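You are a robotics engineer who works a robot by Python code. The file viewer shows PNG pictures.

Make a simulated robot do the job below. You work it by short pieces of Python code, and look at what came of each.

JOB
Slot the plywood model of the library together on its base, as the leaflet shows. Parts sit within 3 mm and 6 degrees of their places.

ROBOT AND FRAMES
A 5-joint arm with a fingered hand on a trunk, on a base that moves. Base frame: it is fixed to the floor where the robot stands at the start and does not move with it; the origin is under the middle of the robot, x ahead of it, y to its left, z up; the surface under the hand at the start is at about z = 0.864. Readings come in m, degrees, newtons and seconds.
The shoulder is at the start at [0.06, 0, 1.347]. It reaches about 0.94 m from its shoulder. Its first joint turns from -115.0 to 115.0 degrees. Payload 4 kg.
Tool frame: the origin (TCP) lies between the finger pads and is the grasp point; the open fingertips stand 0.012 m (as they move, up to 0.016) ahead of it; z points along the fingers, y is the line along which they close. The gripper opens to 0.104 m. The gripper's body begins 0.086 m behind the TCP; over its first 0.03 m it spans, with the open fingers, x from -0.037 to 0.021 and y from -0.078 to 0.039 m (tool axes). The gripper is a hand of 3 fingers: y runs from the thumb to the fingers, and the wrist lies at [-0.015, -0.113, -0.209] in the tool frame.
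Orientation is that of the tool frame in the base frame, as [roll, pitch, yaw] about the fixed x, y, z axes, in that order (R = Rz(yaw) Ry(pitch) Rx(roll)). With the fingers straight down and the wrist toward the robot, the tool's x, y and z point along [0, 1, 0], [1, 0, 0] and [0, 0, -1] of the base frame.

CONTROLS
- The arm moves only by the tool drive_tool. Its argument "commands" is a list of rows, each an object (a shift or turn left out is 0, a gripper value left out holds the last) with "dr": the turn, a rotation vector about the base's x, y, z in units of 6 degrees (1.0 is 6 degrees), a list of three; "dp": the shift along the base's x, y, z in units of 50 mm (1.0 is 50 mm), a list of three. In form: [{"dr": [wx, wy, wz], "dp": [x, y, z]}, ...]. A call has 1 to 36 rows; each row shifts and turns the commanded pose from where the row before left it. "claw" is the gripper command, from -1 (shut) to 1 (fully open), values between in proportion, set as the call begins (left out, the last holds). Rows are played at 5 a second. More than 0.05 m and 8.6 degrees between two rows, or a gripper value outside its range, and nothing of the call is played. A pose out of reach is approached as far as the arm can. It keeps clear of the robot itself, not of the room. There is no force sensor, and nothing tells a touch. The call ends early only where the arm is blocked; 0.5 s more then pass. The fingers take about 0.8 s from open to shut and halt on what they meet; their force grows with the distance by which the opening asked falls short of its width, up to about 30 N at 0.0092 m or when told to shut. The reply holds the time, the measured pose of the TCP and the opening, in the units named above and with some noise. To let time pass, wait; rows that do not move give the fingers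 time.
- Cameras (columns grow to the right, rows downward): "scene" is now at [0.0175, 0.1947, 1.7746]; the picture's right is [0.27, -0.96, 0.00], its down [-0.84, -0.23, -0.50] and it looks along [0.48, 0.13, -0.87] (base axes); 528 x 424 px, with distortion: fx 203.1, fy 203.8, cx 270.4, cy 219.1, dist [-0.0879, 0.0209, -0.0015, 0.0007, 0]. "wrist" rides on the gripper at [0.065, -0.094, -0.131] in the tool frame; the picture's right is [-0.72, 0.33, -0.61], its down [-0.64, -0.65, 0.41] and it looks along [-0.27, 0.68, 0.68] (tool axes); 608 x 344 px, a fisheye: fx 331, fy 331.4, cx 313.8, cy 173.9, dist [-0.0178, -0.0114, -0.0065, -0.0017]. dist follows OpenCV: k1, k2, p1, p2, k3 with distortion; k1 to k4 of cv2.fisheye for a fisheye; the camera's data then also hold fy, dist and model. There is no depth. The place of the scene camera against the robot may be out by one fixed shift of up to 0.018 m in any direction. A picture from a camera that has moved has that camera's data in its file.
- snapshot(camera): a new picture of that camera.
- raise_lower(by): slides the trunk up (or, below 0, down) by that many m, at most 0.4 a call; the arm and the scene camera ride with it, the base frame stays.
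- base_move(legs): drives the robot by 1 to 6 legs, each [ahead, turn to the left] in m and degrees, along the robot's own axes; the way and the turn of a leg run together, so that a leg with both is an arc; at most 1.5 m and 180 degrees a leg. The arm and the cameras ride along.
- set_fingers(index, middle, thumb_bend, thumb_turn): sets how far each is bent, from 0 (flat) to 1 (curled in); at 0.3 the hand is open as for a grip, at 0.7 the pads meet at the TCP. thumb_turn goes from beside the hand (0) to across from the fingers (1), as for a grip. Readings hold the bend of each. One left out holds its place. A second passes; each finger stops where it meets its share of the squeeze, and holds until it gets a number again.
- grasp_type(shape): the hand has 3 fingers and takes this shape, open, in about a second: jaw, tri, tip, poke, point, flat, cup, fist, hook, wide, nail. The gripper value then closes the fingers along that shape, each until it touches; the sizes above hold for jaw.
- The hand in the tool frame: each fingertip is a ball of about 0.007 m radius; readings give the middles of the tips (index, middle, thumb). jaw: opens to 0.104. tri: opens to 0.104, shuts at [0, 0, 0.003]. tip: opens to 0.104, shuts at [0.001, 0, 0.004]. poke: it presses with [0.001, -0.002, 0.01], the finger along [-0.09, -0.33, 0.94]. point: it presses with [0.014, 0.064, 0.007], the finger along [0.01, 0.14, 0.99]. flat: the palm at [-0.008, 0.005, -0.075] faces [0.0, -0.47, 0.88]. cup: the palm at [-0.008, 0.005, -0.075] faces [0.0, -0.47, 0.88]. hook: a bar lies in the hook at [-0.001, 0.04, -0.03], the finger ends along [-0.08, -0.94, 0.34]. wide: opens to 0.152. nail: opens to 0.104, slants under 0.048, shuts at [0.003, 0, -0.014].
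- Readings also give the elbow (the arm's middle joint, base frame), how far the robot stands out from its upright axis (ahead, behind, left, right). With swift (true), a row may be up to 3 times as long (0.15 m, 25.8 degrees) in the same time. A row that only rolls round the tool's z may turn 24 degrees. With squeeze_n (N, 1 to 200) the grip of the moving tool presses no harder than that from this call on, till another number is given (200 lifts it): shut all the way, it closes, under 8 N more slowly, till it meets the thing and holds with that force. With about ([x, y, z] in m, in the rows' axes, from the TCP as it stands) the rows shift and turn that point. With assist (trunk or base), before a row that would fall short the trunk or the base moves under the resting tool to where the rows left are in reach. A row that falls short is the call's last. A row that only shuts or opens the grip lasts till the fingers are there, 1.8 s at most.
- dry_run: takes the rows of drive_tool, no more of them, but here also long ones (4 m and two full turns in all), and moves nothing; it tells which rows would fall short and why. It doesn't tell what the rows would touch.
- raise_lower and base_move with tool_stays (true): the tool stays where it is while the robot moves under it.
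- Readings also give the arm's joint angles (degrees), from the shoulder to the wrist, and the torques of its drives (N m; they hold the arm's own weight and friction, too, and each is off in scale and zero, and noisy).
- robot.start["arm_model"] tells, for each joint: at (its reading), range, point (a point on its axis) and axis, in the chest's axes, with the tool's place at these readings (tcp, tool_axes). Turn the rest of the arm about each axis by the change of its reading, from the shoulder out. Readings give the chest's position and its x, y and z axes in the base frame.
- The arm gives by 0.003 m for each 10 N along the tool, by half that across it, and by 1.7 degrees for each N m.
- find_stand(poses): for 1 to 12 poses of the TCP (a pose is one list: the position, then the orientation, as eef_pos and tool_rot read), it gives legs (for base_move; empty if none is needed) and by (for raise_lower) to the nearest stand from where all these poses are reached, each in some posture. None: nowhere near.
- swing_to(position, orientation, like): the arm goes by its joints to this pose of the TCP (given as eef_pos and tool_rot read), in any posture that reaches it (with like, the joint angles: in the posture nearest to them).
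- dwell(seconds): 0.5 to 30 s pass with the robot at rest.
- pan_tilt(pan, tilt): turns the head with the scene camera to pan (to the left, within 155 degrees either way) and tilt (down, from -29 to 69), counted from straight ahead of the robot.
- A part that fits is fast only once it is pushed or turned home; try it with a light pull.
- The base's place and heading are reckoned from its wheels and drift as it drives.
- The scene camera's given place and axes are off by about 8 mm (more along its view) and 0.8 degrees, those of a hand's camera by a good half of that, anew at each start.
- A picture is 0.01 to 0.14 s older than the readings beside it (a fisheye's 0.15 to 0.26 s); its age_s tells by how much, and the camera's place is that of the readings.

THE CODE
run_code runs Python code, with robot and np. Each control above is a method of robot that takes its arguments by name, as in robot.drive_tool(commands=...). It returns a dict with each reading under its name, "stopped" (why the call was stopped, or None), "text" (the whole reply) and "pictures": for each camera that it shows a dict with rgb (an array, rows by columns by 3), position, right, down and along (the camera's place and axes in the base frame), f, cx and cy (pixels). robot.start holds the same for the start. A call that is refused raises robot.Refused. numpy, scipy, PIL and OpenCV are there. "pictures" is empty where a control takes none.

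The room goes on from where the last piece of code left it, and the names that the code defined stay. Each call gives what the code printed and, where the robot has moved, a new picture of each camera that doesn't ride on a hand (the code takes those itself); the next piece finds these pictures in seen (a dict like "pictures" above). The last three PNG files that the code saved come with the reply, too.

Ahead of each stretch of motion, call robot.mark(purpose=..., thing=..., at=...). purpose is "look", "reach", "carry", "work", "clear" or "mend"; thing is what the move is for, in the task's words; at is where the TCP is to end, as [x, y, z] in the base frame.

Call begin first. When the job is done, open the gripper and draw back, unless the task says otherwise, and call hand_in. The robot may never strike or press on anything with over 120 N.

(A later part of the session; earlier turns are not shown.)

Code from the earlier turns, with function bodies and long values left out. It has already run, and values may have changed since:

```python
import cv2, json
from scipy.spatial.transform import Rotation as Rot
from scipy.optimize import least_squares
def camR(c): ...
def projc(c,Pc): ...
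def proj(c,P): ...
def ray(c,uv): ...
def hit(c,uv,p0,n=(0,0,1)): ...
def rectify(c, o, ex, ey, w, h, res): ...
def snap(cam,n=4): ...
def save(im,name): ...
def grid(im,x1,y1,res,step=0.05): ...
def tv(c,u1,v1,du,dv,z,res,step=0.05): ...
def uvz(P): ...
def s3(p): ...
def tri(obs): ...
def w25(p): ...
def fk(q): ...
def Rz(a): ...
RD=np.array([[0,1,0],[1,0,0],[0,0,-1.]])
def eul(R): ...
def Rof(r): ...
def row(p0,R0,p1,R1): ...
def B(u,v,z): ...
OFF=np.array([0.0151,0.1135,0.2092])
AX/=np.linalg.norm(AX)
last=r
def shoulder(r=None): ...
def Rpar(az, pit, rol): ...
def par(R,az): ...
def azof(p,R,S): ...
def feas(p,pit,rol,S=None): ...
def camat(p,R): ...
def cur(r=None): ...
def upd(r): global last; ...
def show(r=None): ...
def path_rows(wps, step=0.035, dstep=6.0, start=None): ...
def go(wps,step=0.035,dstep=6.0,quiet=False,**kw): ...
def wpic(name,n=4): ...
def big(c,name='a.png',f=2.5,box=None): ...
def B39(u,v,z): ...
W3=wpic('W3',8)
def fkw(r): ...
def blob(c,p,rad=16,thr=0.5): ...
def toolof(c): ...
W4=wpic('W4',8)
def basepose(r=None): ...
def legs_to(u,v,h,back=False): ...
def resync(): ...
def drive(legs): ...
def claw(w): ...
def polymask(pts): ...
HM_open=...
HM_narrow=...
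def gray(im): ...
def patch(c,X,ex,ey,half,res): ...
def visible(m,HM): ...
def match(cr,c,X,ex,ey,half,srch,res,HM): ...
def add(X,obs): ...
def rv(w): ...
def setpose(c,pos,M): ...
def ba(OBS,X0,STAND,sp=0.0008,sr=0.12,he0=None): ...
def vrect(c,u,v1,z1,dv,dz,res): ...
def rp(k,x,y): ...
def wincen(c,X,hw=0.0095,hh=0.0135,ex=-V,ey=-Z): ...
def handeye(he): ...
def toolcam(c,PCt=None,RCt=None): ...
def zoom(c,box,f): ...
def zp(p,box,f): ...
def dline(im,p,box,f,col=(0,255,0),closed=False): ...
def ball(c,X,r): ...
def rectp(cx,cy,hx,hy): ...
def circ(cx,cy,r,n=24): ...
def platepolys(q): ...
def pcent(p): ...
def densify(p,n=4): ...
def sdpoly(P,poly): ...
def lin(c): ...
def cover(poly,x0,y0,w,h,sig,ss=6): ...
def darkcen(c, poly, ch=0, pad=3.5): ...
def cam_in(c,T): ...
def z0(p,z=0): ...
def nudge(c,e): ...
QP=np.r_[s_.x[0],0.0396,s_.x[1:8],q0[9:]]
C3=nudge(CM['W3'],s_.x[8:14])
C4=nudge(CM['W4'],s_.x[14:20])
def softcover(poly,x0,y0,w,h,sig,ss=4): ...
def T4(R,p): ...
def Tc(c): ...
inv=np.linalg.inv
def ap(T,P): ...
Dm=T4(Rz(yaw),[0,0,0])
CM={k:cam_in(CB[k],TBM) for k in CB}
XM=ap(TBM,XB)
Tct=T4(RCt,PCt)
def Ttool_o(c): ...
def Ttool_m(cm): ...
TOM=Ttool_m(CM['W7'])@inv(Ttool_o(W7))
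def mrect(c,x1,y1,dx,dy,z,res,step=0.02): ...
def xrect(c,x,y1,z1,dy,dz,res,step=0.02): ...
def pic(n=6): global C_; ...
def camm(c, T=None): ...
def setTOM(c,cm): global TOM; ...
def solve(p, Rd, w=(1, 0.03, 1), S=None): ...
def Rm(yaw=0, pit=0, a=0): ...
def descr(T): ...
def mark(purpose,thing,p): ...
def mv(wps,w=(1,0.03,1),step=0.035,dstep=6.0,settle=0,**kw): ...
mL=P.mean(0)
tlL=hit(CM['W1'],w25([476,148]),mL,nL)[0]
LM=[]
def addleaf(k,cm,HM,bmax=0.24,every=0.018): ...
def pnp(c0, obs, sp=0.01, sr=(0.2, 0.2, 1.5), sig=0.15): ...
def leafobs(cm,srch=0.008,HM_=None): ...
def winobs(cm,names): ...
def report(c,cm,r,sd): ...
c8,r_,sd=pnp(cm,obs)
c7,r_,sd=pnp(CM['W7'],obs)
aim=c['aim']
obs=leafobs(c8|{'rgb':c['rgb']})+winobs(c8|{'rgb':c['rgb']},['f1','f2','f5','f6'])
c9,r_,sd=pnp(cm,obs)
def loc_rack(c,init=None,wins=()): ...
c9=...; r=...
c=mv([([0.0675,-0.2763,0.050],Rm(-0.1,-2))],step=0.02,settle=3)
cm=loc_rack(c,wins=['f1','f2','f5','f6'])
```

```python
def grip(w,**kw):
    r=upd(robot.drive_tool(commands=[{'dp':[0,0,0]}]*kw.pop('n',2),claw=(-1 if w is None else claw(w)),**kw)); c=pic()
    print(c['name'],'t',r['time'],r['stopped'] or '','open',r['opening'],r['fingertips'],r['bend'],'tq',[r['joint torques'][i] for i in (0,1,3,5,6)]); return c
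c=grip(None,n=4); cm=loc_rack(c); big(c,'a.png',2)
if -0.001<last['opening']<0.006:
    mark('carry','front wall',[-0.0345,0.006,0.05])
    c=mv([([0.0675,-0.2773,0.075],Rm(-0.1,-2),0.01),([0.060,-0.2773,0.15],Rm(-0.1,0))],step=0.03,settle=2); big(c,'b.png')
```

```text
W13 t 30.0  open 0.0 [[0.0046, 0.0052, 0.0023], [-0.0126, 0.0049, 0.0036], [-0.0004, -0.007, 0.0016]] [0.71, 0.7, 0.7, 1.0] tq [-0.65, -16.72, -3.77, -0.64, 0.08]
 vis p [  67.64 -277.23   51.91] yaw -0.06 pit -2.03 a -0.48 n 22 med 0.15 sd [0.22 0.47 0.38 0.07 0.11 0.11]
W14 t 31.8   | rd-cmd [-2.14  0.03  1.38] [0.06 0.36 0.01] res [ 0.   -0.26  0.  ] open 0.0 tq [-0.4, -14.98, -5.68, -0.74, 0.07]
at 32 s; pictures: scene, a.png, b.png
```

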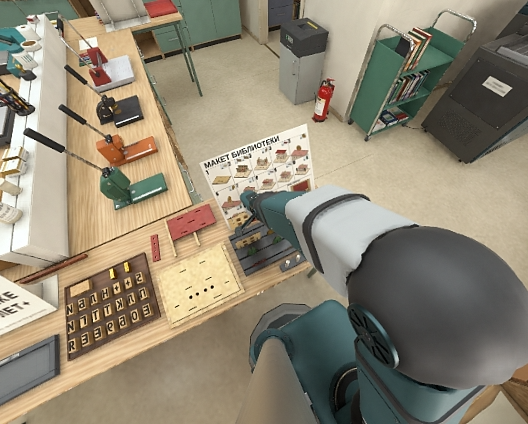

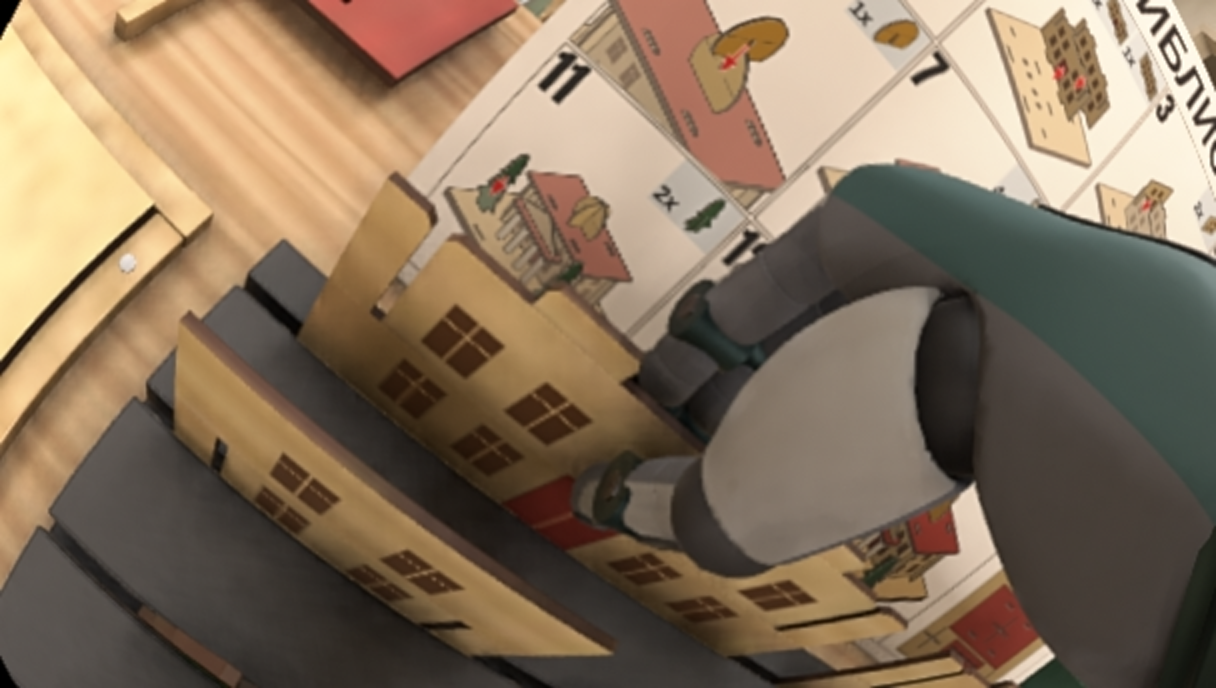

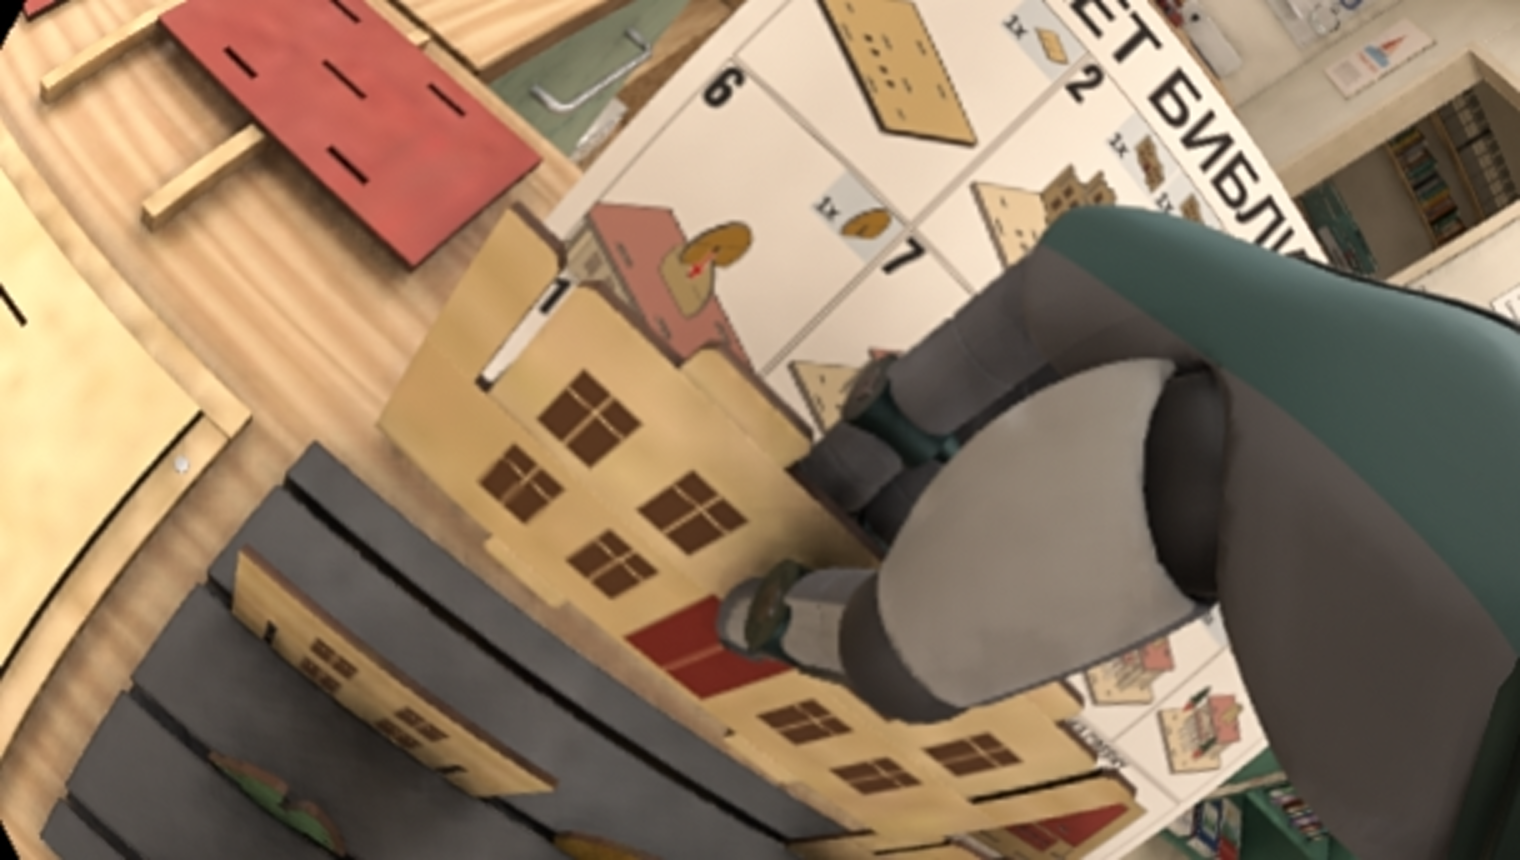

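```python
def rodT(e): return T4(rv(e[3:6]),e[:3])
def cam_of(c,T): return setpose(c,T[:3,3],T[:3,:3])
def partcam(c,Ttp): return cam_of(c,inv(Ttp)@Tct)      # camera in the part frame; Ttp: part -> tool
EY=np.array([0,-1.,0])
WIN={'front':[(s,h) for h in (0.0213,0.052) for s in (0.05575,0.02985,-0.02985,-0.05575)]}
Ttp=T4(RD.T,[-0.0055,-0.001,0.050])
def winfit(c,Ttp,wins,sr=(3,3,3)):
    pc=partcam(c,Ttp)
    for it in range(2):
        obs=[(np.array([-0.0015,s,h]),wincen(pc,np.array([-0.0015,s,h]),ex=EY)) for s,h in wins]
        pc,r_,sd=pnp(partcam(c,Ttp),obs,sp=0.02,sr=sr)
    print('win res',r_.round(2)); return Tct@inv(Tc(pc))
def descp(Ttp): 
    T=T4(RD,[0,0,0])@Ttp; return 'in hand (fwd,left,up) %s rot xyz %s'%((T[:3,3]*1000).round(2),np.degrees(Rot.from_matrix(T[:3,:3]).as_rotvec()).round(2))
vis=[w for w in WIN['front'] if w!=(-0.02985,0.052)]
Ttp=winfit(c,Ttp,vis); print(descp(Ttp))
def frect(c,Ttp,s1=0.095,h1=0.095,ds=0.19,dh=0.11,res=0.000125): return xrect(partcam(c,Ttp),-0.0015,s1,h1,ds,dh,res,0.01)
save(frect(c,Ttp),'a.png')
```

```text
win res [0.06 0.08 0.1  0.05 0.13 0.12 0.18]
in hand (fwd,left,up) [ -4.55  -4.96 -49.05] rot xyz [ 0.98  2.68 -2.65]
at 32 s; pictures: a.png
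```

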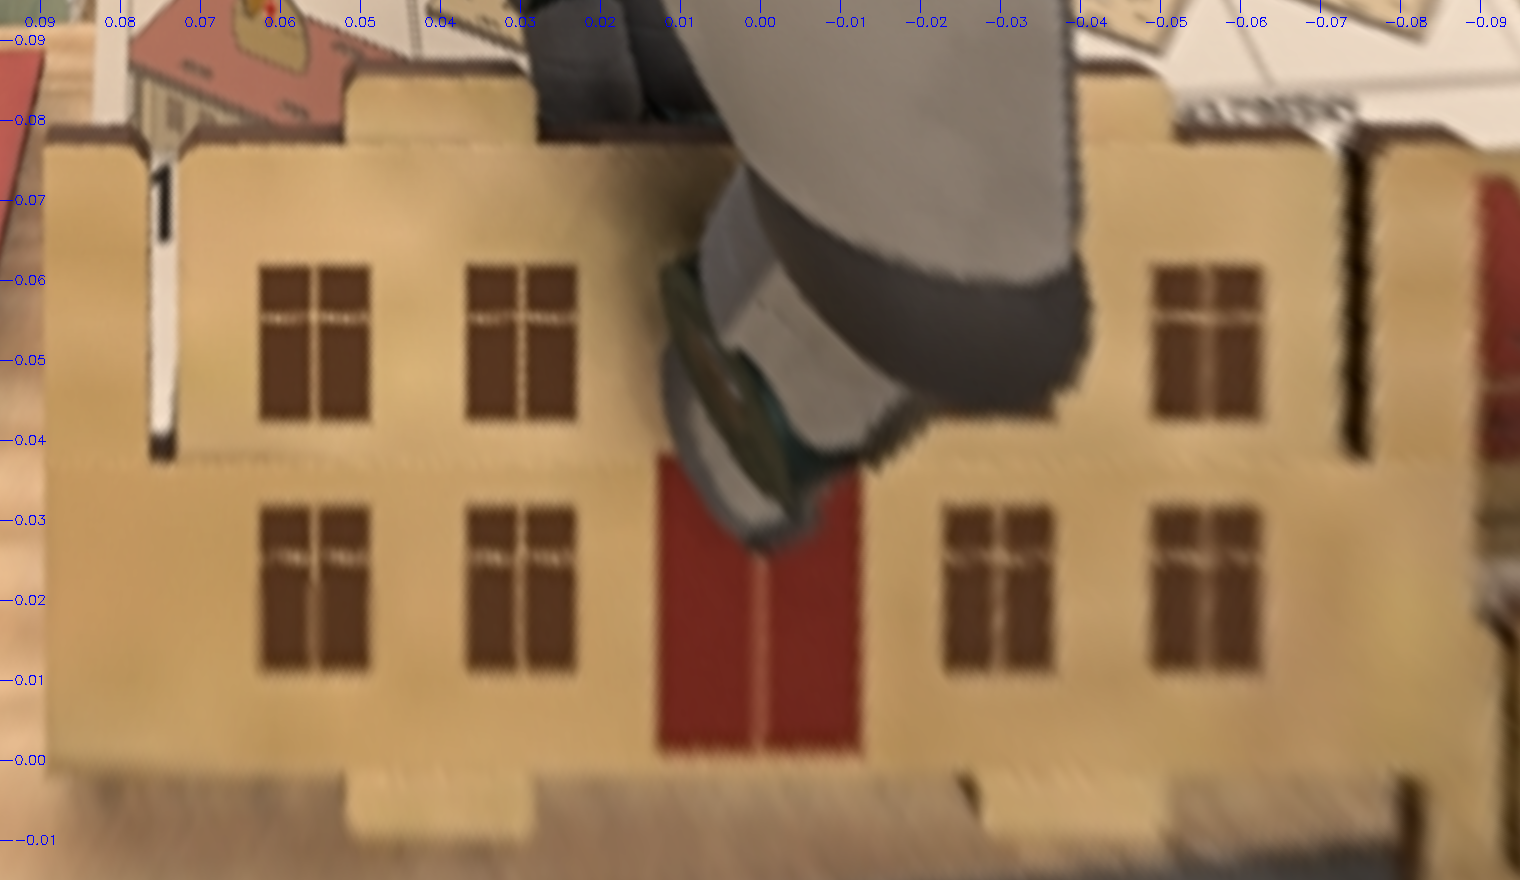

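```python
from scipy.ndimage import map_coordinates, spline_filter
from matplotlib.path import Path as MPath
```

```text
Traceback (most recent call last):
  File "code35", line 3, in <module>
    from matplotlib.path import Path as MPath
ModuleNotFoundError: No module named 'matplotlib'
at 32 s; pictures: none, as the robot has not moved
```

```python
from scipy.ndimage import map_coordinates, spline_filter
def inpoly(P,poly):
    a=poly[None]; b=np.roll(poly,-1,0)[None]; e=b-a
    with np.errstate(all='ignore'):
        cond=((a[...,1]>P[:,None,1])!=(b[...,1]>P[:,None,1]))&(P[:,None,0]<a[...,0]+e[...,0]*(P[:,None,1]-a[...,1])/(e[...,1]+1e-18))
    return cond.sum(1)%2==1
TH=0.003
def mirror(half): h=np.array(half,float); return np.vstack([h,(h*[-1,1])[::-1]])
class Body:
    # flat part: outline in (Y,Z), thickness along X; marks = drawn polygons on the faces
    def __init__(s,fn,q,t=TH,name=''): s.fn=fn; s.q=dict(q); s.t=t; s.name=name
    def geo(s,q=None):
        o,m=s.fn(q or s.q); return np.array(o,float)*1e-3,[np.array(x,float)*1e-3 for x in m]
    def segs(s,cpos,q=None):
        o,marks=s.geo(q); sg=-1 if cpos[0]<0 else 1; xf=sg*s.t/2; A=[];Bq=[];K=[]
        ar=np.sum(o[:,0]*np.roll(o[:,1],-1)-np.roll(o[:,0],-1)*o[:,1])
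        for i in range(len(o)):
            a,b=o[i],o[(i+1)%len(o)]
            for x,k in ((xf,0),(-xf,1)): A.append([x,*a]); Bq.append([x,*b]); K.append(k)
        for m in marks:
            for i in range(len(m)): A.append([xf,*m[i]]); Bq.append([xf,*m[(i+1)%len(m)]]); K.append(2)
        return np.array(A),np.array(Bq),np.array(K)
    def hides(s,cpos,P,margin=0.0):
        o,_=s.geo(); out=np.zeros(len(P),bool); Dv=P-cpos
        for x in (-s.t/2,0,s.t/2):
            with np.errstate(all='ignore'): t=(x-cpos[0])/Dv[:,0]
            Q=(cpos+Dv*t[:,None])[:,1:]; ok=(t>0)&(t<1-1e-4)
            out|=ok&((sdpoly(Q,o)<margin) if margin else inpoly(Q,o))
        return out
def coefs(c):
    if 'co' not in c or c.get('co_id')!=id(c['rgb']):
        L=(c['rgb']/255.)**2.2; c['co']=[spline_filter(L[...,i],3) for i in range(3)]; c['co_id']=id(c['rgb'])
    return c['co']
def samples(cb,A,Bq,K,sp=2.0,end=1.8):
    pa,pb=proj(cb,A),proj(cb,Bq); L=np.linalg.norm(pb-pa,axis=1); idx=[];ts=[]
    for i,l in enumerate(L):
        if l<2*end-0.6 or l>900: continue
        n=max(1,int((l-2*end)/sp)+1); t=np.linspace(end/l,1-end/l,n) if n>1 else np.array([0.5]); idx+=[i]*n; ts+=list(t)
    return np.array(idx,int),np.array(ts)
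def ptsn(cb,A,Bq,idx,ts):
    P=A[idx]+(Bq[idx]-A[idx])*ts[:,None]; d=Bq[idx]-A[idx]; d/=np.linalg.norm(d,axis=1)[:,None]
    p=proj(cb,P); tg=proj(cb,P+d*1e-4)-p; tg/=np.linalg.norm(tg,axis=1)[:,None]+1e-12; return P,p,tg,np.c_[tg[:,1],-tg[:,0]]
def measure(c,p,tg,nn,R,soft=None):
    co=coefs(c); o=np.arange(-R-1.0,R+1.01,0.25); Q=p[:,None,None]+o[None,:,None,None]*nn[:,None,None]+np.array([-0.8,0,0.8])[None,None,:,None]*tg[:,None,None]
    pr=np.stack([map_coordinates(k,[Q[...,1],Q[...,0]],order=3,prefilter=False,mode='nearest').mean(2) for k in co],-1)
    g=(pr[:,4:]-pr[:,:-4]); oo=o[2:-2]; sc=pr.mean(1,keepdims=True)+0.02; G=np.sqrt(((g/np.sqrt(sc))**2).sum(-1))
    pk=np.zeros_like(G,bool); pk[:,1:-1]=(G[:,1:-1]>=G[:,:-2])&(G[:,1:-1]>G[:,2:])
    S=np.where(pk,G*np.exp(-0.5*(oo/(soft or R))**2),0); j=np.clip(S.argmax(1),1,G.shape[1]-2); i=np.arange(len(p))
    a,b,d=G[i,j-1],G[i,j],G[i,j+1]; off=oo[j]+0.25*0.5*(a-d)/(a-2*b+d-1e-12)
    return off,np.where(S.max(1)>0,b,0)
def okpix(p,HM_):
    ok=(p[:,0]>5)&(p[:,0]<602)&(p[:,1]>4)&(p[:,1]<339)&(np.hypot(p[:,0]-313.8,p[:,1]-173.9)<330)
    if HM_ is not None: ok&=~HM_[np.clip(p[:,1],0,343).astype(int),np.clip(p[:,0],0,607).astype(int)]
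    return ok
HMc=polymask([(708,610),(740,570),(790,550),(868,556),(900,500),(960,430),(1050,370),(1060,190),(1200,200),(1520,300),(1520,860),(1300,860),(1200,625),(1080,680),(930,735),(870,725),(820,688),(735,668)])
def edgeobs(c,cb,body,R,HM_,occ=(),zmin=None,gmin=0.05,keep=None):
    A,Bq,K=body.segs(cb['position']); idx,ts=samples(cb,A,Bq,K); P,p,tg,nn=ptsn(cb,A,Bq,idx,ts); k=K[idx]; ok=okpix(p,HM_); w=np.ones(len(P))
    if isinstance(body,Body):
        # the twin edge on the other face
        P2=P*[-1,1,1]; gap=np.abs(((proj(cb,P2)-p)*nn).sum(1)); back=np.where((k==1)[:,None],P,P2); seen=~body.hides(cb['position'],back+0)
        ok&=~((k==1)&(~seen|(gap<2.0))); w[(k==0)&seen&(gap<2.0)&(gap>0.4)]=0.4
    for ob,T in occ: ok&=~ob.hides(ap(T,cb['position']),ap(T,P),0.0012)
    if zmin is not None: ok&=P[:,2]>zmin
    if keep is not None: ok&=keep(P,k)
    idx,ts,p,tg,nn,w=idx[ok],ts[ok],p[ok],tg[ok],nn[ok],w[ok]
    if len(p)==0: return dict(idx=idx,ts=ts,q=p,n=nn,w=w,k=K[idx])
    off,g=measure(c,p,tg,nn,R,soft=R*0.8); ok=(g>gmin)&(np.abs(off)<=R)
    return dict(idx=idx[ok],ts=ts[ok],q=(p+off[:,None]*nn)[ok],n=nn[ok],w=(w*np.clip(g/0.2,0,1))[ok],k=K[idx[ok]])
def eres(cb,body,o,q=None,AB=None):
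    A,Bq=AB or body.segs(cb['position'],q)[:2]; P=A[o['idx']]+(Bq[o['idx']]-A[o['idx']])*o['ts'][:,None]
    return ((proj(cb,P)-o['q'])*o['n']).sum(1)
def rob(r,k=2.0): return np.sign(r)*k*np.sqrt(np.log1p((r/k)**2))
def fitbody(c,Tcb,body,prior=None,free=(),Rs=(4,2.5,1.5,1.2),HM_=None,occ=(),zmin=None,sig=0.25,piv=(0,0,0),keep=None,verbose=True):
    # Tcb: camera -> body. Body moves by e (about piv, in its own axes). prior: (sd mm x3, sd deg x3) or function of e
    HM_=HMc if HM_ is None else HM_; x=np.zeros(6+len(free)); piv=np.array(piv,float); q0=dict(body.q)
    def Tof(x): M=rv(x[3:6]); return inv(T4(M,x[:3]+piv-M@piv))@Tcb
    def qof(x): return {**q0,**{n:q0[n]+x[6+i]*1e3 for i,n in enumerate(free)}}
    pr=np.r_[np.array(prior[:3])*1e-3,np.radians(prior[3:])] if prior is not None else np.r_[[0.02]*3,[0.1]*3]
    for R in Rs:
        body.q=qof(x); cb=cam_of(c,Tof(x)); o=edgeobs(c,cb,body,R,HM_,[(ob,T@Tcb@inv(Tof(x)) if False else T) for ob,T in occ],zmin,keep=keep); s0=max(sig,R/6); AB=None if free else body.segs(cb['position'])[:2]
        s=least_squares(lambda x:np.r_[rob(eres(cam_of(c,Tof(x)),body,o,qof(x),AB)/s0)*o['w']*0.6,x[:6]/pr,x[6:]/0.002],x,x_scale=1e-3); x=s.x
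    body.q=qof(x); T=Tof(x); r=eres(cam_of(c,T),body,o); cov=inv(s.jac.T@s.jac); sd=np.sqrt(np.diag(cov)); o['r']=r
    if verbose: print('  fit',body.name,'n',len(r),'mad %.2f'%np.median(np.abs(r)),'e',(x[:6]*[1e3,1e3,1e3,57.3,57.3,57.3]).round(2),'sd',(sd[:6]*[1e3,1e3,1e3,57.3,57.3,57.3]).round(2),{n:round(float(body.q[n]),2) for n in free} or '')
    return T,o,cov
def overlay(c,items,box=(0,0,608,344),f=2.5,pts=()):
    box=np.array(box); im=zoom(c,box,f)
    for body,Tcb,col in items:
        cb=cam_of(c,Tcb); A,Bq,K=body.segs(cb['position'])
        for a,b,k in zip(A,Bq,K):
            if k==1: continue
            p=proj(cb,a+(b-a)*np.linspace(0,1,8)[:,None])
            if np.abs(p).max()<2000: dline(im,p,box,f,col)
    for o in pts:
        for q,r in zip(o['q'],o['r']): cv2.circle(im,tuple(np.round(zp(q,box,f)).astype(int)),1,(0,0,255) if abs(r)<0.4 else (255,0,0),-1)
    return im
def wallfn(q):
    L,H,tb,tt,b,hw,sl,sz,ch=[q[k] for k in ('L','H','tb','tt','b','hw','sl','sz','ch')]; w=1.8
    half=[(b-hw,0),(b-hw,-tb+ch),(b-hw+ch,-tb),(b+hw-ch,-tb),(b+hw,-tb+ch),(b+hw,0),(L,0),(L,H),(sl+w+ch,H),(sl+w,H-ch),(sl+w,sz),(sl-w,sz),(sl-w,H-ch),(sl-w-ch,H),(b+hw,H),(b+hw,H+tt-ch),(b+hw-ch,H+tt),(b-hw+ch,H+tt),(b-hw,H+tt-ch),(b-hw,H)]
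    ss=[q['s1'],q['s2'],-q['s2'],-q['s1']]+([0] if q.get('five') else [])
    m=[rectp(s,h,q['ww'],q['wh']) for s in ss for h in (q['h1'],q['h2'])]
    if not q.get('five'): m.append(rectp(0,q['dz'],q['dw'],q['dh']))
    return mirror(half),m
FW=Body(wallfn,dict(L=89.5,H=78.5,tb=8,tt=8.5,b=39.6,hw=12,sl=74.5,sz=39.3,ch=2,s1=55.75,s2=29.85,h1=22.8,h2=53.5,ww=6.9,wh=10.0,dz=21,dw=12.8,dh=18.7),name='front wall')
Ttp=Ttp@T4(np.eye(3),[0,0,-0.0015])
Tcb,o,cov=fitbody(c,inv(Ttp)@Tct,FW,free=('L','H','tb','tt','hw','sl','sz','s1','s2','h1','h2','ww','wh','dz','dw','dh'),Rs=(2,1.5,1.2))
Ttp=Tct@inv(Tcb); print(descp(Ttp))
save(overlay(c,[(FW,Tcb,(0,255,0))],(140,70,470,344),4.5,[o]),'a.png')
```

```text
fit front wall n 900 mad 0.16 e [-0.67  0.58  0.95 -0.02 -0.16 -0.  ] sd [0.19 0.13 0.36 0.04 0.08 0.03] {'L': 88.75, 'H': 78.26, 'tb': 7.7, 'tt': 8.45, 'hw': 11.75, 'sl': 73.95, 'sz': 38.84, 's1': 55.22, 's2': 29.61, 'h1': 23.45, 'h2': 53.64, 'ww': 7.04, 'wh': 10.06, 'dz': 21.21, 'dw': 13.0, 'dh': 18.88}
in hand (fwd,left,up) [ -5.22  -4.34 -49.57] rot xyz [ 0.96  2.52 -2.66]
at 32 s; pictures: a.png
```

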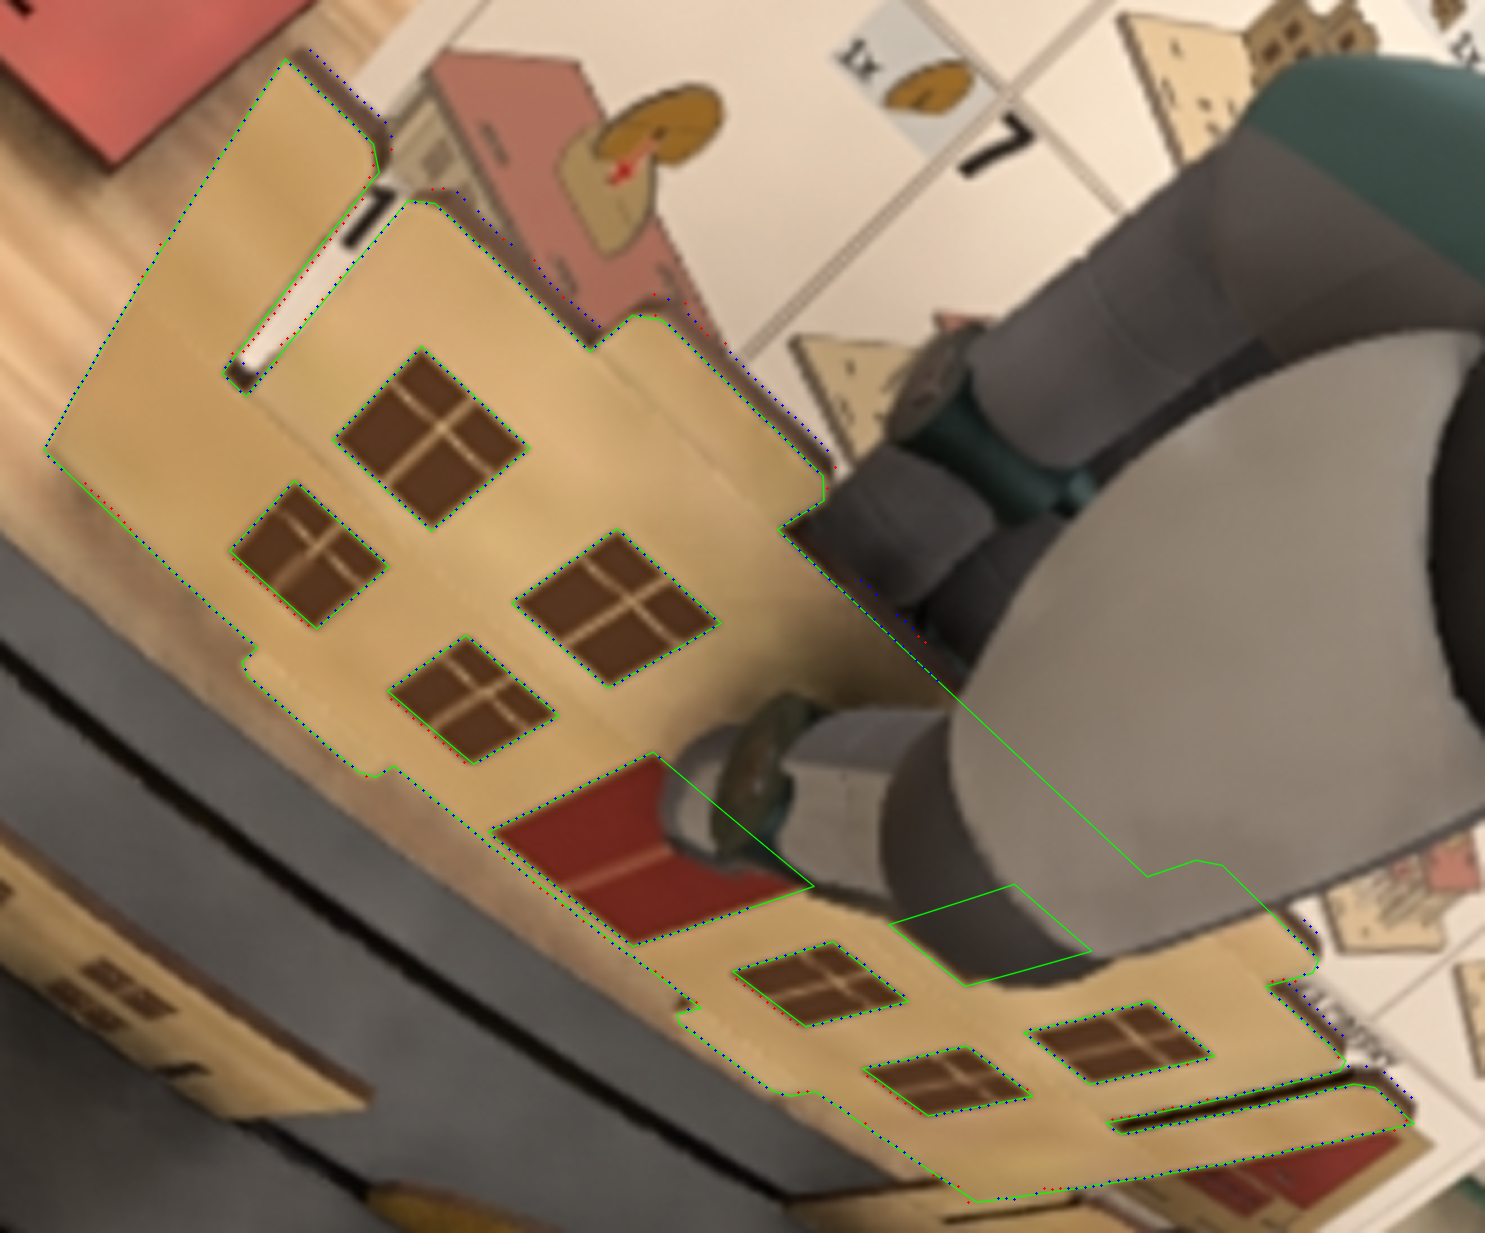

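```python
KS=0.040/0.0396
def scam(c): return setpose(c,c['position']*KS,camR(c))
for k in CM: CM[k]=scam(CM[k])
XM=XM*KS; QP[:9]*=KS; tlL=tlL*KS; mL=mL*KS
for l in LM: l['X']=l['X']*KS; l['ref']=CM[l['k']]
print(QP*1000)
def wallfn(q):
    L,H,tb,tt,b,hw,sl,sz,ch=[q[k] for k in ('L','H','tb','tt','b','hw','sl','sz','ch')]; w=1.8
    half=[(b-hw,0),(b-hw,-tb+ch),(b-hw+ch,-tb),(b+hw-ch,-tb),(b+hw,-tb+ch),(b+hw,0),(L,0),(L,H),(sl+w+ch,H),(sl+w,H-ch),(sl+w,sz),(sl-w,sz),(sl-w,H-ch),(sl-w-ch,H),(b+hw,H),(b+hw,H+tt-ch),(b+hw-ch,H+tt),(b-hw+ch,H+tt),(b-hw,H+tt-ch),(b-hw,H)]
    ss=[q['s1'],q['s2'],-q['s2'],-q['s1']]+([0] if q.get('five') else [])
    m=[rectp(s,h,q['ww'],wh) for s in ss for h,wh in ((q['h1'],q['wh1']),(q['h2'],q['wh']))]
    if not q.get('five'): m.append(rectp(0,q['dz'],q['dw'],q['dh']))
    return mirror(half),m
FW=Body(wallfn,{k:v*1.014 for k,v in FW.q.items()}|dict(L=90,b=40,sl=75,wh1=10.5,ch=2),name='front wall')
Tcb[:3,3]*=1.014
Tcb,o,cov=fitbody(c,Tcb,FW,free=('H','tb','tt','hw','sz','s1','s2','h1','h2','ww','wh','wh1','dz','dw','dh','ch'),Rs=(2,1.5,1.2))
Ttp=Tct@inv(Tcb); print(descp(Ttp))
HM=HMc|polymask([(370,430),(510,195),(600,250),(830,420),(1150,800),(800,860)])|polymask([(820,440),(850,360),(1060,190),(1100,400),(900,560)])
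cm=loc_rack(c); setTOM(c,cm); print('shoulder',ap(TOM,shoulder()), 'heading',np.degrees(np.arctan2(*(TOM[:3,:3]@np.array(last['chest axes'][0]))[[1,0]])))
```

```text
[  34.8247   40.      -69.82     42.0984   16.0732  -77.8227   98.3138 -109.9204   48.2349    1.8      12.3       8.3      15.3       6.25  ]
  fit front wall n 905 mad 0.11 e [ 0.04 -0.01 -0.11 -0.   -0.07  0.  ] sd [0.07 0.03 0.15 0.03 0.07 0.03] {'H': 79.51, 'tb': 7.85, 'tt': 8.57, 'hw': 11.84, 'sz': 39.49, 's1': 56.01, 's2': 30.03, 'h1': 23.49, 'h2': 54.55, 'ww': 7.14, 'wh': 10.06, 'wh1': 10.78, 'dz': 21.55, 'dw': 13.18, 'dh': 19.19, 'ch': 2.12}
in hand (fwd,left,up) [ -3.99  -5.28 -52.1 ] rot xyz [ 0.95  2.45 -2.65]
 vis p [  56.87 -279.27  154.07] yaw -0.09 pit -0.44 a -0.38 n 31 med 0.22 sd [0.2  0.27 0.55 0.03 0.11 0.05]
   vis-aim [-3.13 -1.97  4.07] [-0.11  0.44  0.01]  vis-read [-0.99 -2.    2.69]
shoulder [-0.4952 -0.2867  0.3428] heading -88.94676279332427
at 32 s; pictures: none, as the robot has not moved
```

```python
def base_m(r=None):
    r=r or last; p=ap(TOM,np.array(r['chest position'])); a=TOM[:3,:3]@np.array(r['chest axes'][0]); return p[0],p[1],np.degrees(np.arctan2(a[1],a[0]))
def armline(Tt):
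    w=Tt[:3,3]-Tt[:3,:3]@OFF; a=Tt[:3,:3]@AX; d=a[:2]/np.linalg.norm(a[:2]); return w[:2],d
def travel(Tt):
    w,d=armline(Tt); S=ap(TOM,shoulder())[:2]; h=np.radians(base_m()[2]); f=np.array([np.cos(h),np.sin(h)])
    s,rad=np.linalg.solve(np.c_[f,d],w-S); print('travel %.4f wrist radial %.3f azimuth %.2f'%(s,rad,np.degrees(np.arctan2(d[1],d[0])))); return s
DR=[]
def bdrive(legs):
    b0=base_m(); r=upd(robot.base_move(legs=[[float(a),float(b)] for a,b in legs])); c=pic(); b1=base_m(); DR.append((legs,b0,b1))
    print(c['name'],'t',r['time'],r['stopped'] or '',[l for l in r['text'].split('\n') if 'short' in l or 'bump' in l] or '','base',np.round(b0,4),'->',np.round(b1,4)); return c
def plateobs(cm,occ=(),HM_=None,names=None):
    HM_=HMc if HM_ is None else HM_; obs=[]
    for n,p in platepolys(QP).items():
        if names and n not in names: continue
        P=z0(densify(p)); cen=P.mean(0); Pb=cen+(P-cen)+np.sign(P-cen)*[0.003,0.003,0]; pp=proj(cm,P)
        if not okpix(proj(cm,Pb),HM_).all(): continue
        if any(ob.hides(ap(T,cm['position']),ap(T,Pb)).any() for ob,T in occ): continue
        o=darkcen(cm,pp)
        if o and o[1]<0.05 and 0.4<o[2]<1.0: obs.append((cen,o[0]-pcent(pp)+proj(cm,cen),n))
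    return obs
def coarse(cm,occ=(),HM_=None,rng=0.016):
    # shift of the camera that best lays the plate's dark marks on dark pixels
    HM_=HMc if HM_ is None else HM_; g=gray(cm['rgb']); bh=cv2.morphologyEx(g,cv2.MORPH_BLACKHAT,np.ones((25,25),np.uint8))/(g.max()); bh=cv2.GaussianBlur(bh,(0,0),1.2)
    P=z0(np.vstack([p.mean(0)+np.array([[0,k*(p[:,1].max()-p[:,1].min())] for k in (-0.4,-0.2,0,0.2,0.4)]) for p in platepolys(QP).values()])); ok=okpix(proj(cm,P),HM_)
    for ob,T in occ: ok&=~ob.hides(ap(T,cm['position']),ap(T,P),0.002)
    P=P[ok]; best=(-1,); d=np.arange(-rng,rng+1e-6,0.001); DX,DY=np.meshgrid(d,d); sh=np.c_[DX.ravel(),DY.ravel(),0*DX.ravel()]
    for yaw in np.arange(-2.5,2.6,0.5):
        q=proj(cm,(P@Rz(yaw).T)[None]+sh[:,None]); sc=map_coordinates(bh,[q[...,1],q[...,0]],order=1).mean(1); k=sc.argmax()
        if sc[k]>best[0]: best=(sc[k],yaw,sh[k])
    T=inv(T4(Rz(best[1]),best[2])); print('  coarse',np.round(best[0],2),best[1],best[2]*1000); return cam_in(cm,T)
def loc_plate(c,held=None,occ=(),HM_=None,search=False,sr=(0.25,0.25,1.5),names=None):
    cm0=camm(c); cm=cm0
    oc=lambda cm:list(occ)+([(held[0],held[1]@inv(Tc(cm)))] if held else [])
    if search: cm0=cm=coarse(cm,oc(cm),HM_)
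    for it in range(2):
        obs=plateobs(cm,oc(cm),HM_,names); cm,r_,sd=pnp(cm0,obs,sr=sr,sig=0.08)
    report(c,cm,r_,sd); print('   ',' '.join('%s:%.2f'%(o[2],x) for o,x in zip(obs,r_))); return cm
TFW=T4(np.eye(3),[-QP[0],0,0])
s=travel(TFW@inv(Ttp))
mark('carry','front wall',(TFW@inv(Ttp))[:3,3])
c=bdrive([[s,0]]); big(c)
```

```text
travel -0.2674 wrist radial 0.345 azimuth 1.41
W15 t 33.9   base [ -0.4963  -0.2267 -88.9468] -> [ -0.5015   0.0402 -88.8778]
at 34 s; pictures: scene, a.png
```

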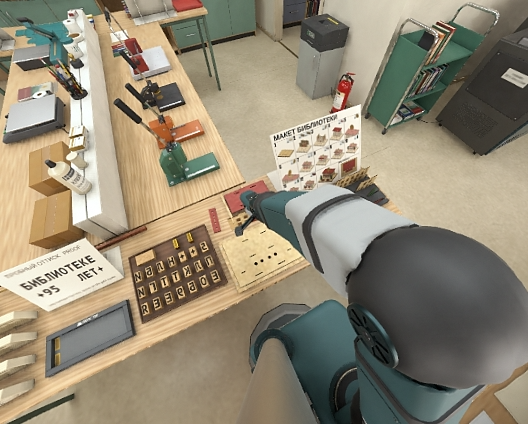

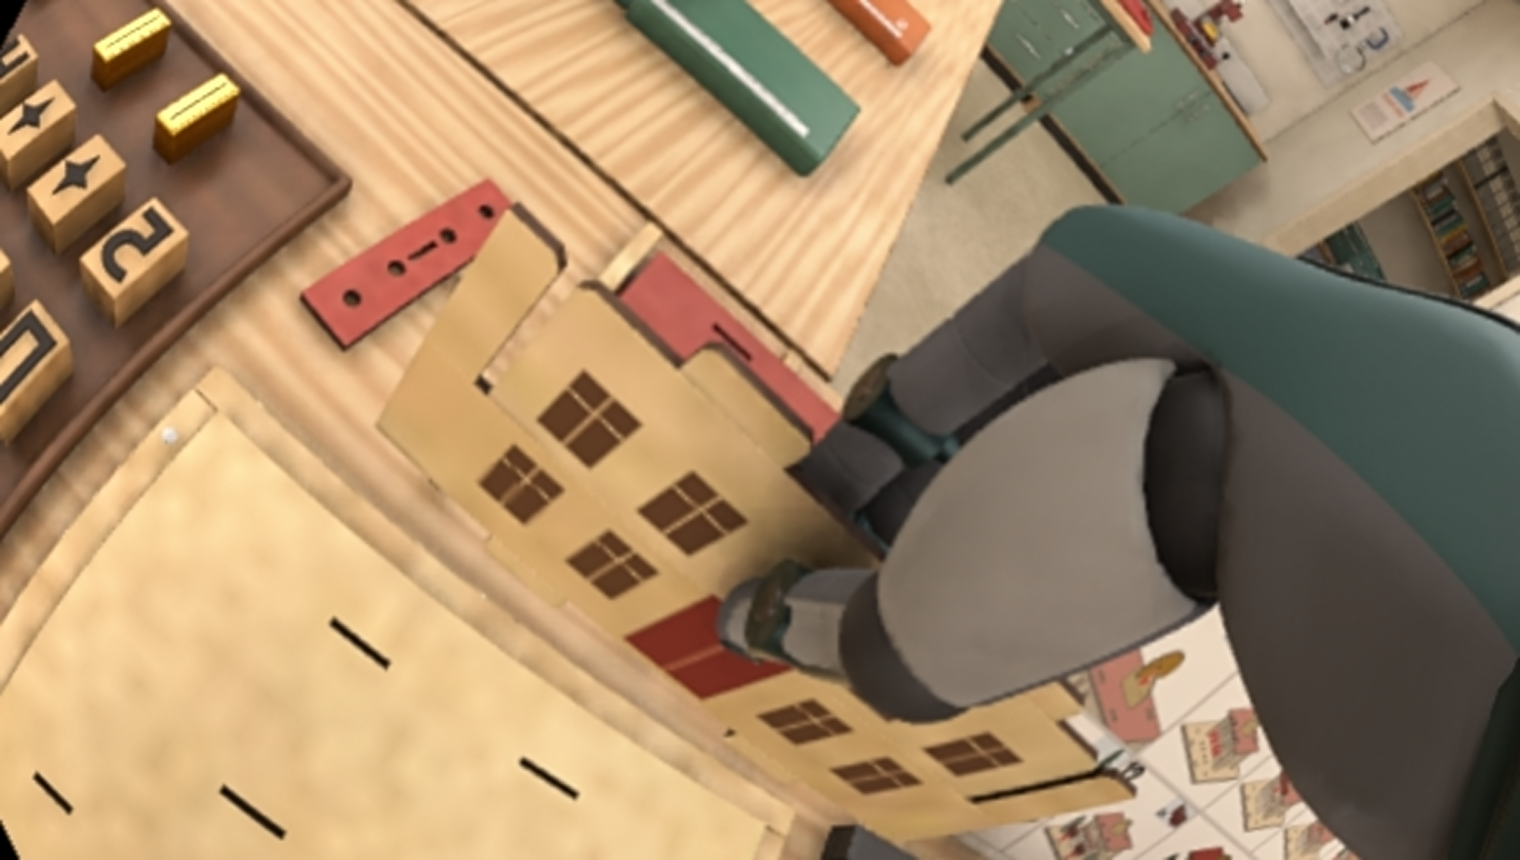

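```python
def descT(T): return 'p %s rot %s'%((T[:3,3]*1000).round(2),np.degrees(Rot.from_matrix(T[:3,:3]).as_rotvec()).round(2))
def toolfor(Tmp,Ttp,key=(0,0,0),wp=(0.05,1,1)):
    # feasible tool pose that puts the part's key point at its place; wp weighs the turns about the part's axes
    Ti=inv(TOM); S=shoulder(); key=np.array(key,float); ko=ap(Ti@Tmp,key); Ro=Ti[:3,:3]@Tmp[:3,:3]; kt=ap(Ttp,key); Tt=Ti@Tmp@inv(Ttp)
    def pose(x):
        p=Tt[:3,3]
        for _ in range(6): R=feas(p,x[0],x[1],S); p=ko-R@kt
        return p,feas(p,x[0],x[1],S)
    f=lambda x: np.degrees(Rot.from_matrix(Ro.T@pose(x)[1]@Ttp[:3,:3]).as_rotvec())
    s=least_squares(lambda x:f(x)*wp,par(Tt[:3,:3],azof(Tt[:3,3],Tt[:3,:3],S))); p,R=pose(s.x)
    return TOM@T4(R,p),f(s.x)
def mvp(wps,Ttp,key=(0,0,0),wp=(0.05,1,1),**kw):
    L=[]
    for x in wps:
        T,e=toolfor(x[0],Ttp,key,wp); L.append((T[:3,3],T[:3,:3])+tuple(x[1:2]))
    print(' part turn left',e.round(2)); return mv(L,w=(1,1,1),**kw)
def up(T,z,dx=0,dy=0): return T4(np.eye(3),[dx,dy,z])@T
cm=loc_plate(c,held=(FW,Tcb),search=True); setTOM(c,cm); print(np.round(base_m(),4))
c=mvp([(up(TFW,0.05),),(up(TFW,0.018),0.02)],Ttp,settle=3)
cm=loc_plate(c,held=(FW,Tcb)); setTOM(c,cm)
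Tcb,o,cov=fitbody(c,Tcb,FW,Rs=(2,1.2)); Ttp=Tct@inv(Tcb); print(descp(Ttp)); print('part',descT(inv(TFW)@Tc(cm)@inv(Tcb)))
big(c)
```

```text
coarse 0.52 0.5 [0. 2. 0.]
 vis p [ 53.13 -13.43 151.99] yaw -0.13 pit -0.36 a -0.46 n 2 med 0.00 sd [1.21 1.26 0.63 0.25 0.25 0.1 ]
    bl:0.00 br:0.00
[ -0.5008   0.0402 -89.0581]
 part turn left [0.09 0.   0.  ]
W16 t 35.6   | rd-cmd [-2.95 -1.38 -1.22] [ 0.23  0.29 -0.34] res [-0.  0. -0.] open 0.0 tq [-0.21, -14.45, -3.03, -0.82, 0.07]
 vis p [-35.27   5.59  69.76] yaw 2.53 pit 2.15 a -0.51 n 3 med 0.07 sd [0.82 0.86 0.31 0.23 0.25 0.09]
   vis-aim [-1.94 -0.6  -0.37] [ 0.4   0.3  -0.13]  vis-read [1.01 0.77 0.85]
    c1:0.12 c2:0.07 tl:0.03
  fit front wall n 903 mad 0.11 e [-0.67  0.02 -0.09  0.05  0.75 -0.08] sd [0.03 0.03 0.04 0.03 0.03 0.02] 
in hand (fwd,left,up) [ -4.66  -5.23 -52.17] rot xyz [ 1.02  3.2  -2.73]
part p [-2.9  -0.21 17.51] rot [ 0.54  1.06 -0.21]
at 36 s; pictures: scene, a.png
```

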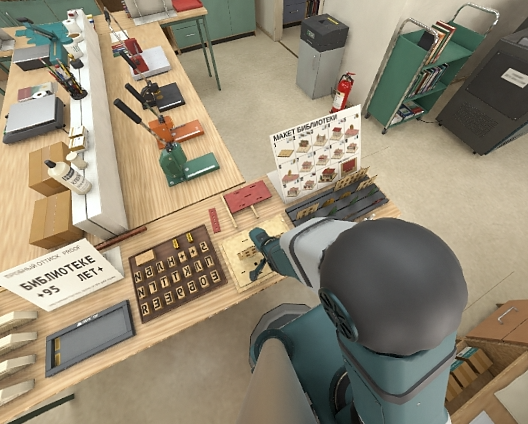

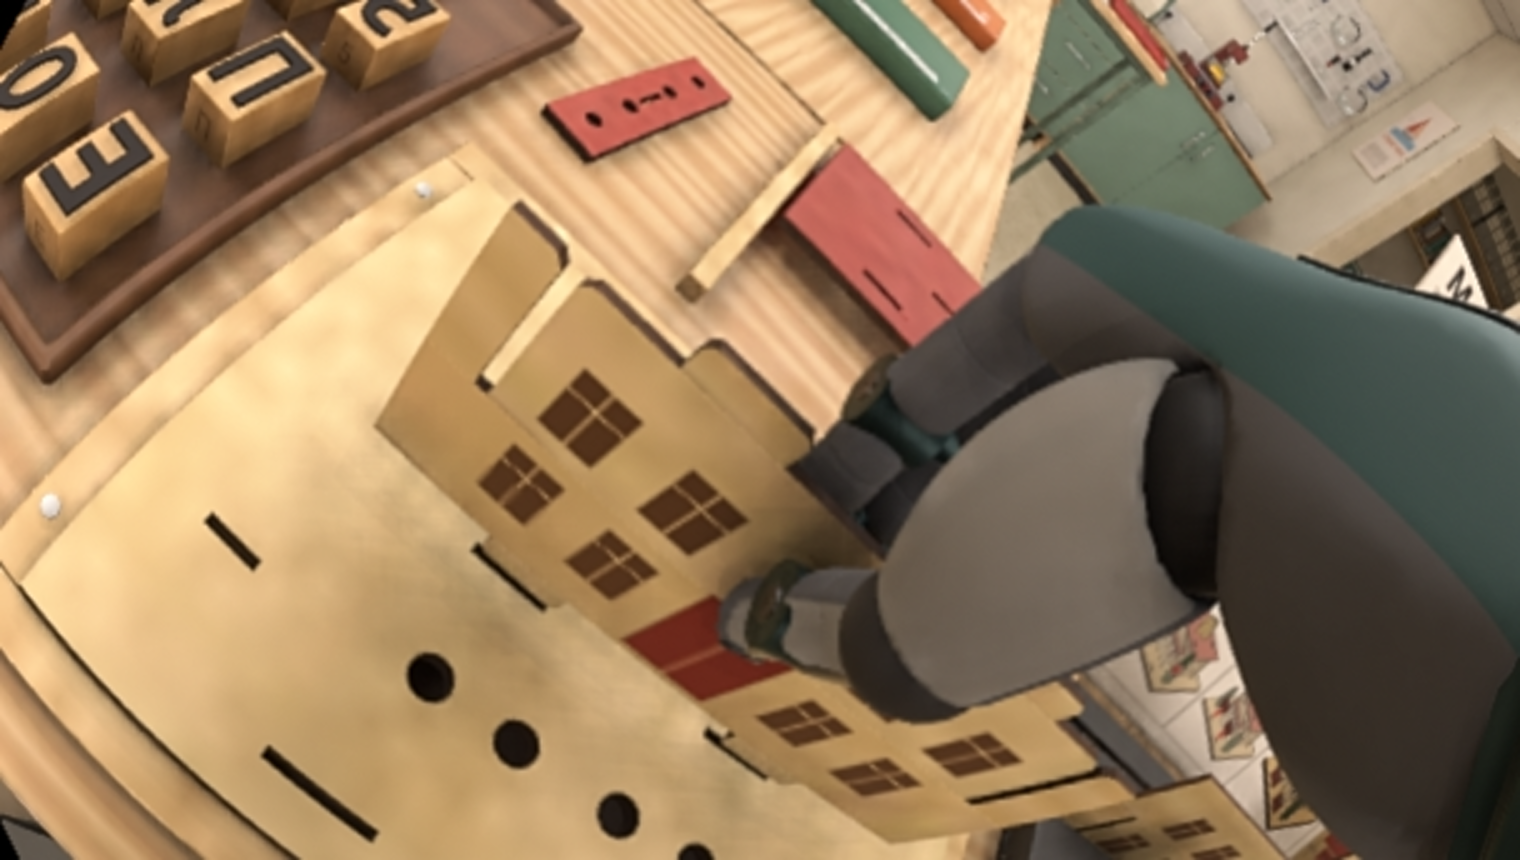

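```python
class Marks:
    # dark marks on the plane z=0 of the frame
    def __init__(s,fn,q,name=''): s.fn=fn; s.q=dict(q); s.name=name
    def segs(s,cpos,q=None):
        A=[];Bq=[];K=[]
        for m in s.fn(q or s.q):
            m=np.asarray(m)*1e-3; m=z0(m) if m.shape[1]==2 else m; A+=list(m); Bq+=list(np.roll(m,-1,0)); K+=[3 if len(m)>8 else 2]*len(m)
        return np.array(A),np.array(Bq),np.array(K)
def samples(cb,A,Bq,K,sp=2.0,end=1.8):
    pa,pb=proj(cb,A),proj(cb,Bq); L=np.linalg.norm(pb-pa,axis=1); idx=[];ts=[]
    for i,l in enumerate(L):
        if l>900: continue
        if K[i]==3: idx.append(i); ts.append(0.5); continue
        if l<2*end-0.6: continue
        n=max(1,int((l-2*end)/sp)+1); t=np.linspace(end/l,1-end/l,n) if n>1 else np.array([0.5]); idx+=[i]*n; ts+=list(t)
    return np.array(idx,int),np.array(ts)
PK=['a','b','cu','c1','c2','tu','tv','gu','gv','w','l','lt','lg','r']
def platefn(q):
    PP=platepolys([q[k] for k in PK]); return [p for n,p in PP.items() if n not in PLSKIP]
PLSKIP=set()
PLATE=Marks(platefn,dict(zip(PK,QP*1000)),'plate')
def multifit(items,body,free,HMl,R=1.5,fix_first=False):
    # items: (picture, Tcb, occ); shared shape, one pose each
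    q0=dict(body.q); x=np.zeros(6*len(items)+len(free)); qof=lambda x:{**q0,**{n:q0[n]+x[6*len(items)+i]*1e3 for i,n in enumerate(free)}}
    Tof=lambda x,i: inv(rodT(x[6*i:6*i+6]))@items[i][1]
    for it in range(2):
        body.q=qof(x); O=[edgeobs(c,cam_of(c,Tof(x,i)),body,R,HMl[i],occ) for i,(c,_,occ) in enumerate(items)]
        s=least_squares(lambda x:np.concatenate([rob(eres(cam_of(items[i][0],Tof(x,i)),body,O[i],qof(x))/0.2)*O[i]['w'] for i in range(len(items))]+[x/0.02]),x,x_scale=1e-3); x=s.x
    body.q=qof(x); print('mad',[np.median(np.abs(eres(cam_of(items[i][0],Tof(x,i)),body,O[i]))).round(2) for i in range(len(items))],{n:round(float(body.q[n]),2) for n in free})
    return [Tof(x,i) for i in range(len(items))]
occ16=[(FW,Tcb@inv(Tc(cm)))]
T16,o,cov=fitbody(c,Tc(cm),PLATE,prior=(10,10,10,.5,.5,1.5),Rs=(2.5,1.5),occ=occ16)
C3s=cam_in(scam(C3),Dm); C4s=cam_in(scam(C4),Dm)
T3=fitbody(W3,Tc(CM['W3']),PLATE,Rs=(3,1.5),HM_=HM_open)[0]; T4_=fitbody(W4,Tc(CM['W4']),PLATE,Rs=(3,1.5),HM_=HM_open)[0]
Ts=multifit([(W3,T3,()),(W4,T4_,()),(c,T16,occ16)],PLATE,['a','cu','c1','c2','tu','tv','gu','gv','w','l','lt','lg','r'],[HM_open,HM_open,HMc])
for k,T in zip((W3,W4,c),Ts):
    To=Ttool_o(k)@Tct; print('tilt of plate in odom',np.degrees(Rot.from_matrix((T@inv(To))[:3,:3]).as_euler('xyz')).round(2), 'z',(To@inv(T))[2,3])
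T16=Ts[2]; print('part',descT(inv(TFW)@T16@inv(Tcb)))
T16,o,cov=fitbody(c,T16,PLATE,prior=(10,10,10,.5,.5,1.5),Rs=(1.5,),occ=occ16)
save(overlay(c,[(PLATE,T16,(0,255,0)),(FW,Tcb,(0,255,255))],(70,170,370,344),5,[o]),'a.png')
```

```text
fit plate n 204 mad 0.09 e [-0.07  0.15 -0.09  0.27  0.27  0.09] sd [0.06 0.09 0.22 0.17 0.24 0.07] 
  fit plate n 313 mad 0.13 e [-0.04 -0.03  0.09 -0.15 -0.27 -0.04] sd [0.07 0.06 0.14 0.15 0.11 0.05] 
  fit plate n 313 mad 0.12 e [-0.08 -0.07  0.21 -0.18 -0.19 -0.07] sd [0.07 0.06 0.14 0.15 0.11 0.05] 
mad [np.float64(0.05), np.float64(0.05), np.float64(0.06)] {'a': 34.89, 'cu': -69.85, 'c1': 42.01, 'c2': 16.0, 'tu': -77.85, 'tv': 98.0, 'gu': -109.87, 'gv': 48.0, 'w': 1.88, 'l': 12.51, 'lt': 8.48, 'lg': 15.48, 'r': 6.34}
tilt of plate in odom [  0.14   0.15 -40.44] z 0.8726809738472321
tilt of plate in odom [  0.13   0.05 -40.44] z 0.8732679633525038
tilt of plate in odom [  0.12  -0.09 -38.85] z 0.8724037981599402
part p [-2.79 -0.35 17.  ] rot [ 0.33  0.88 -0.27]
  fit plate n 205 mad 0.06 e [ 0.  0. -0.  0.  0.  0.] sd [0.06 0.09 0.21 0.16 0.22 0.06]
at 36 s; pictures: a.png
```

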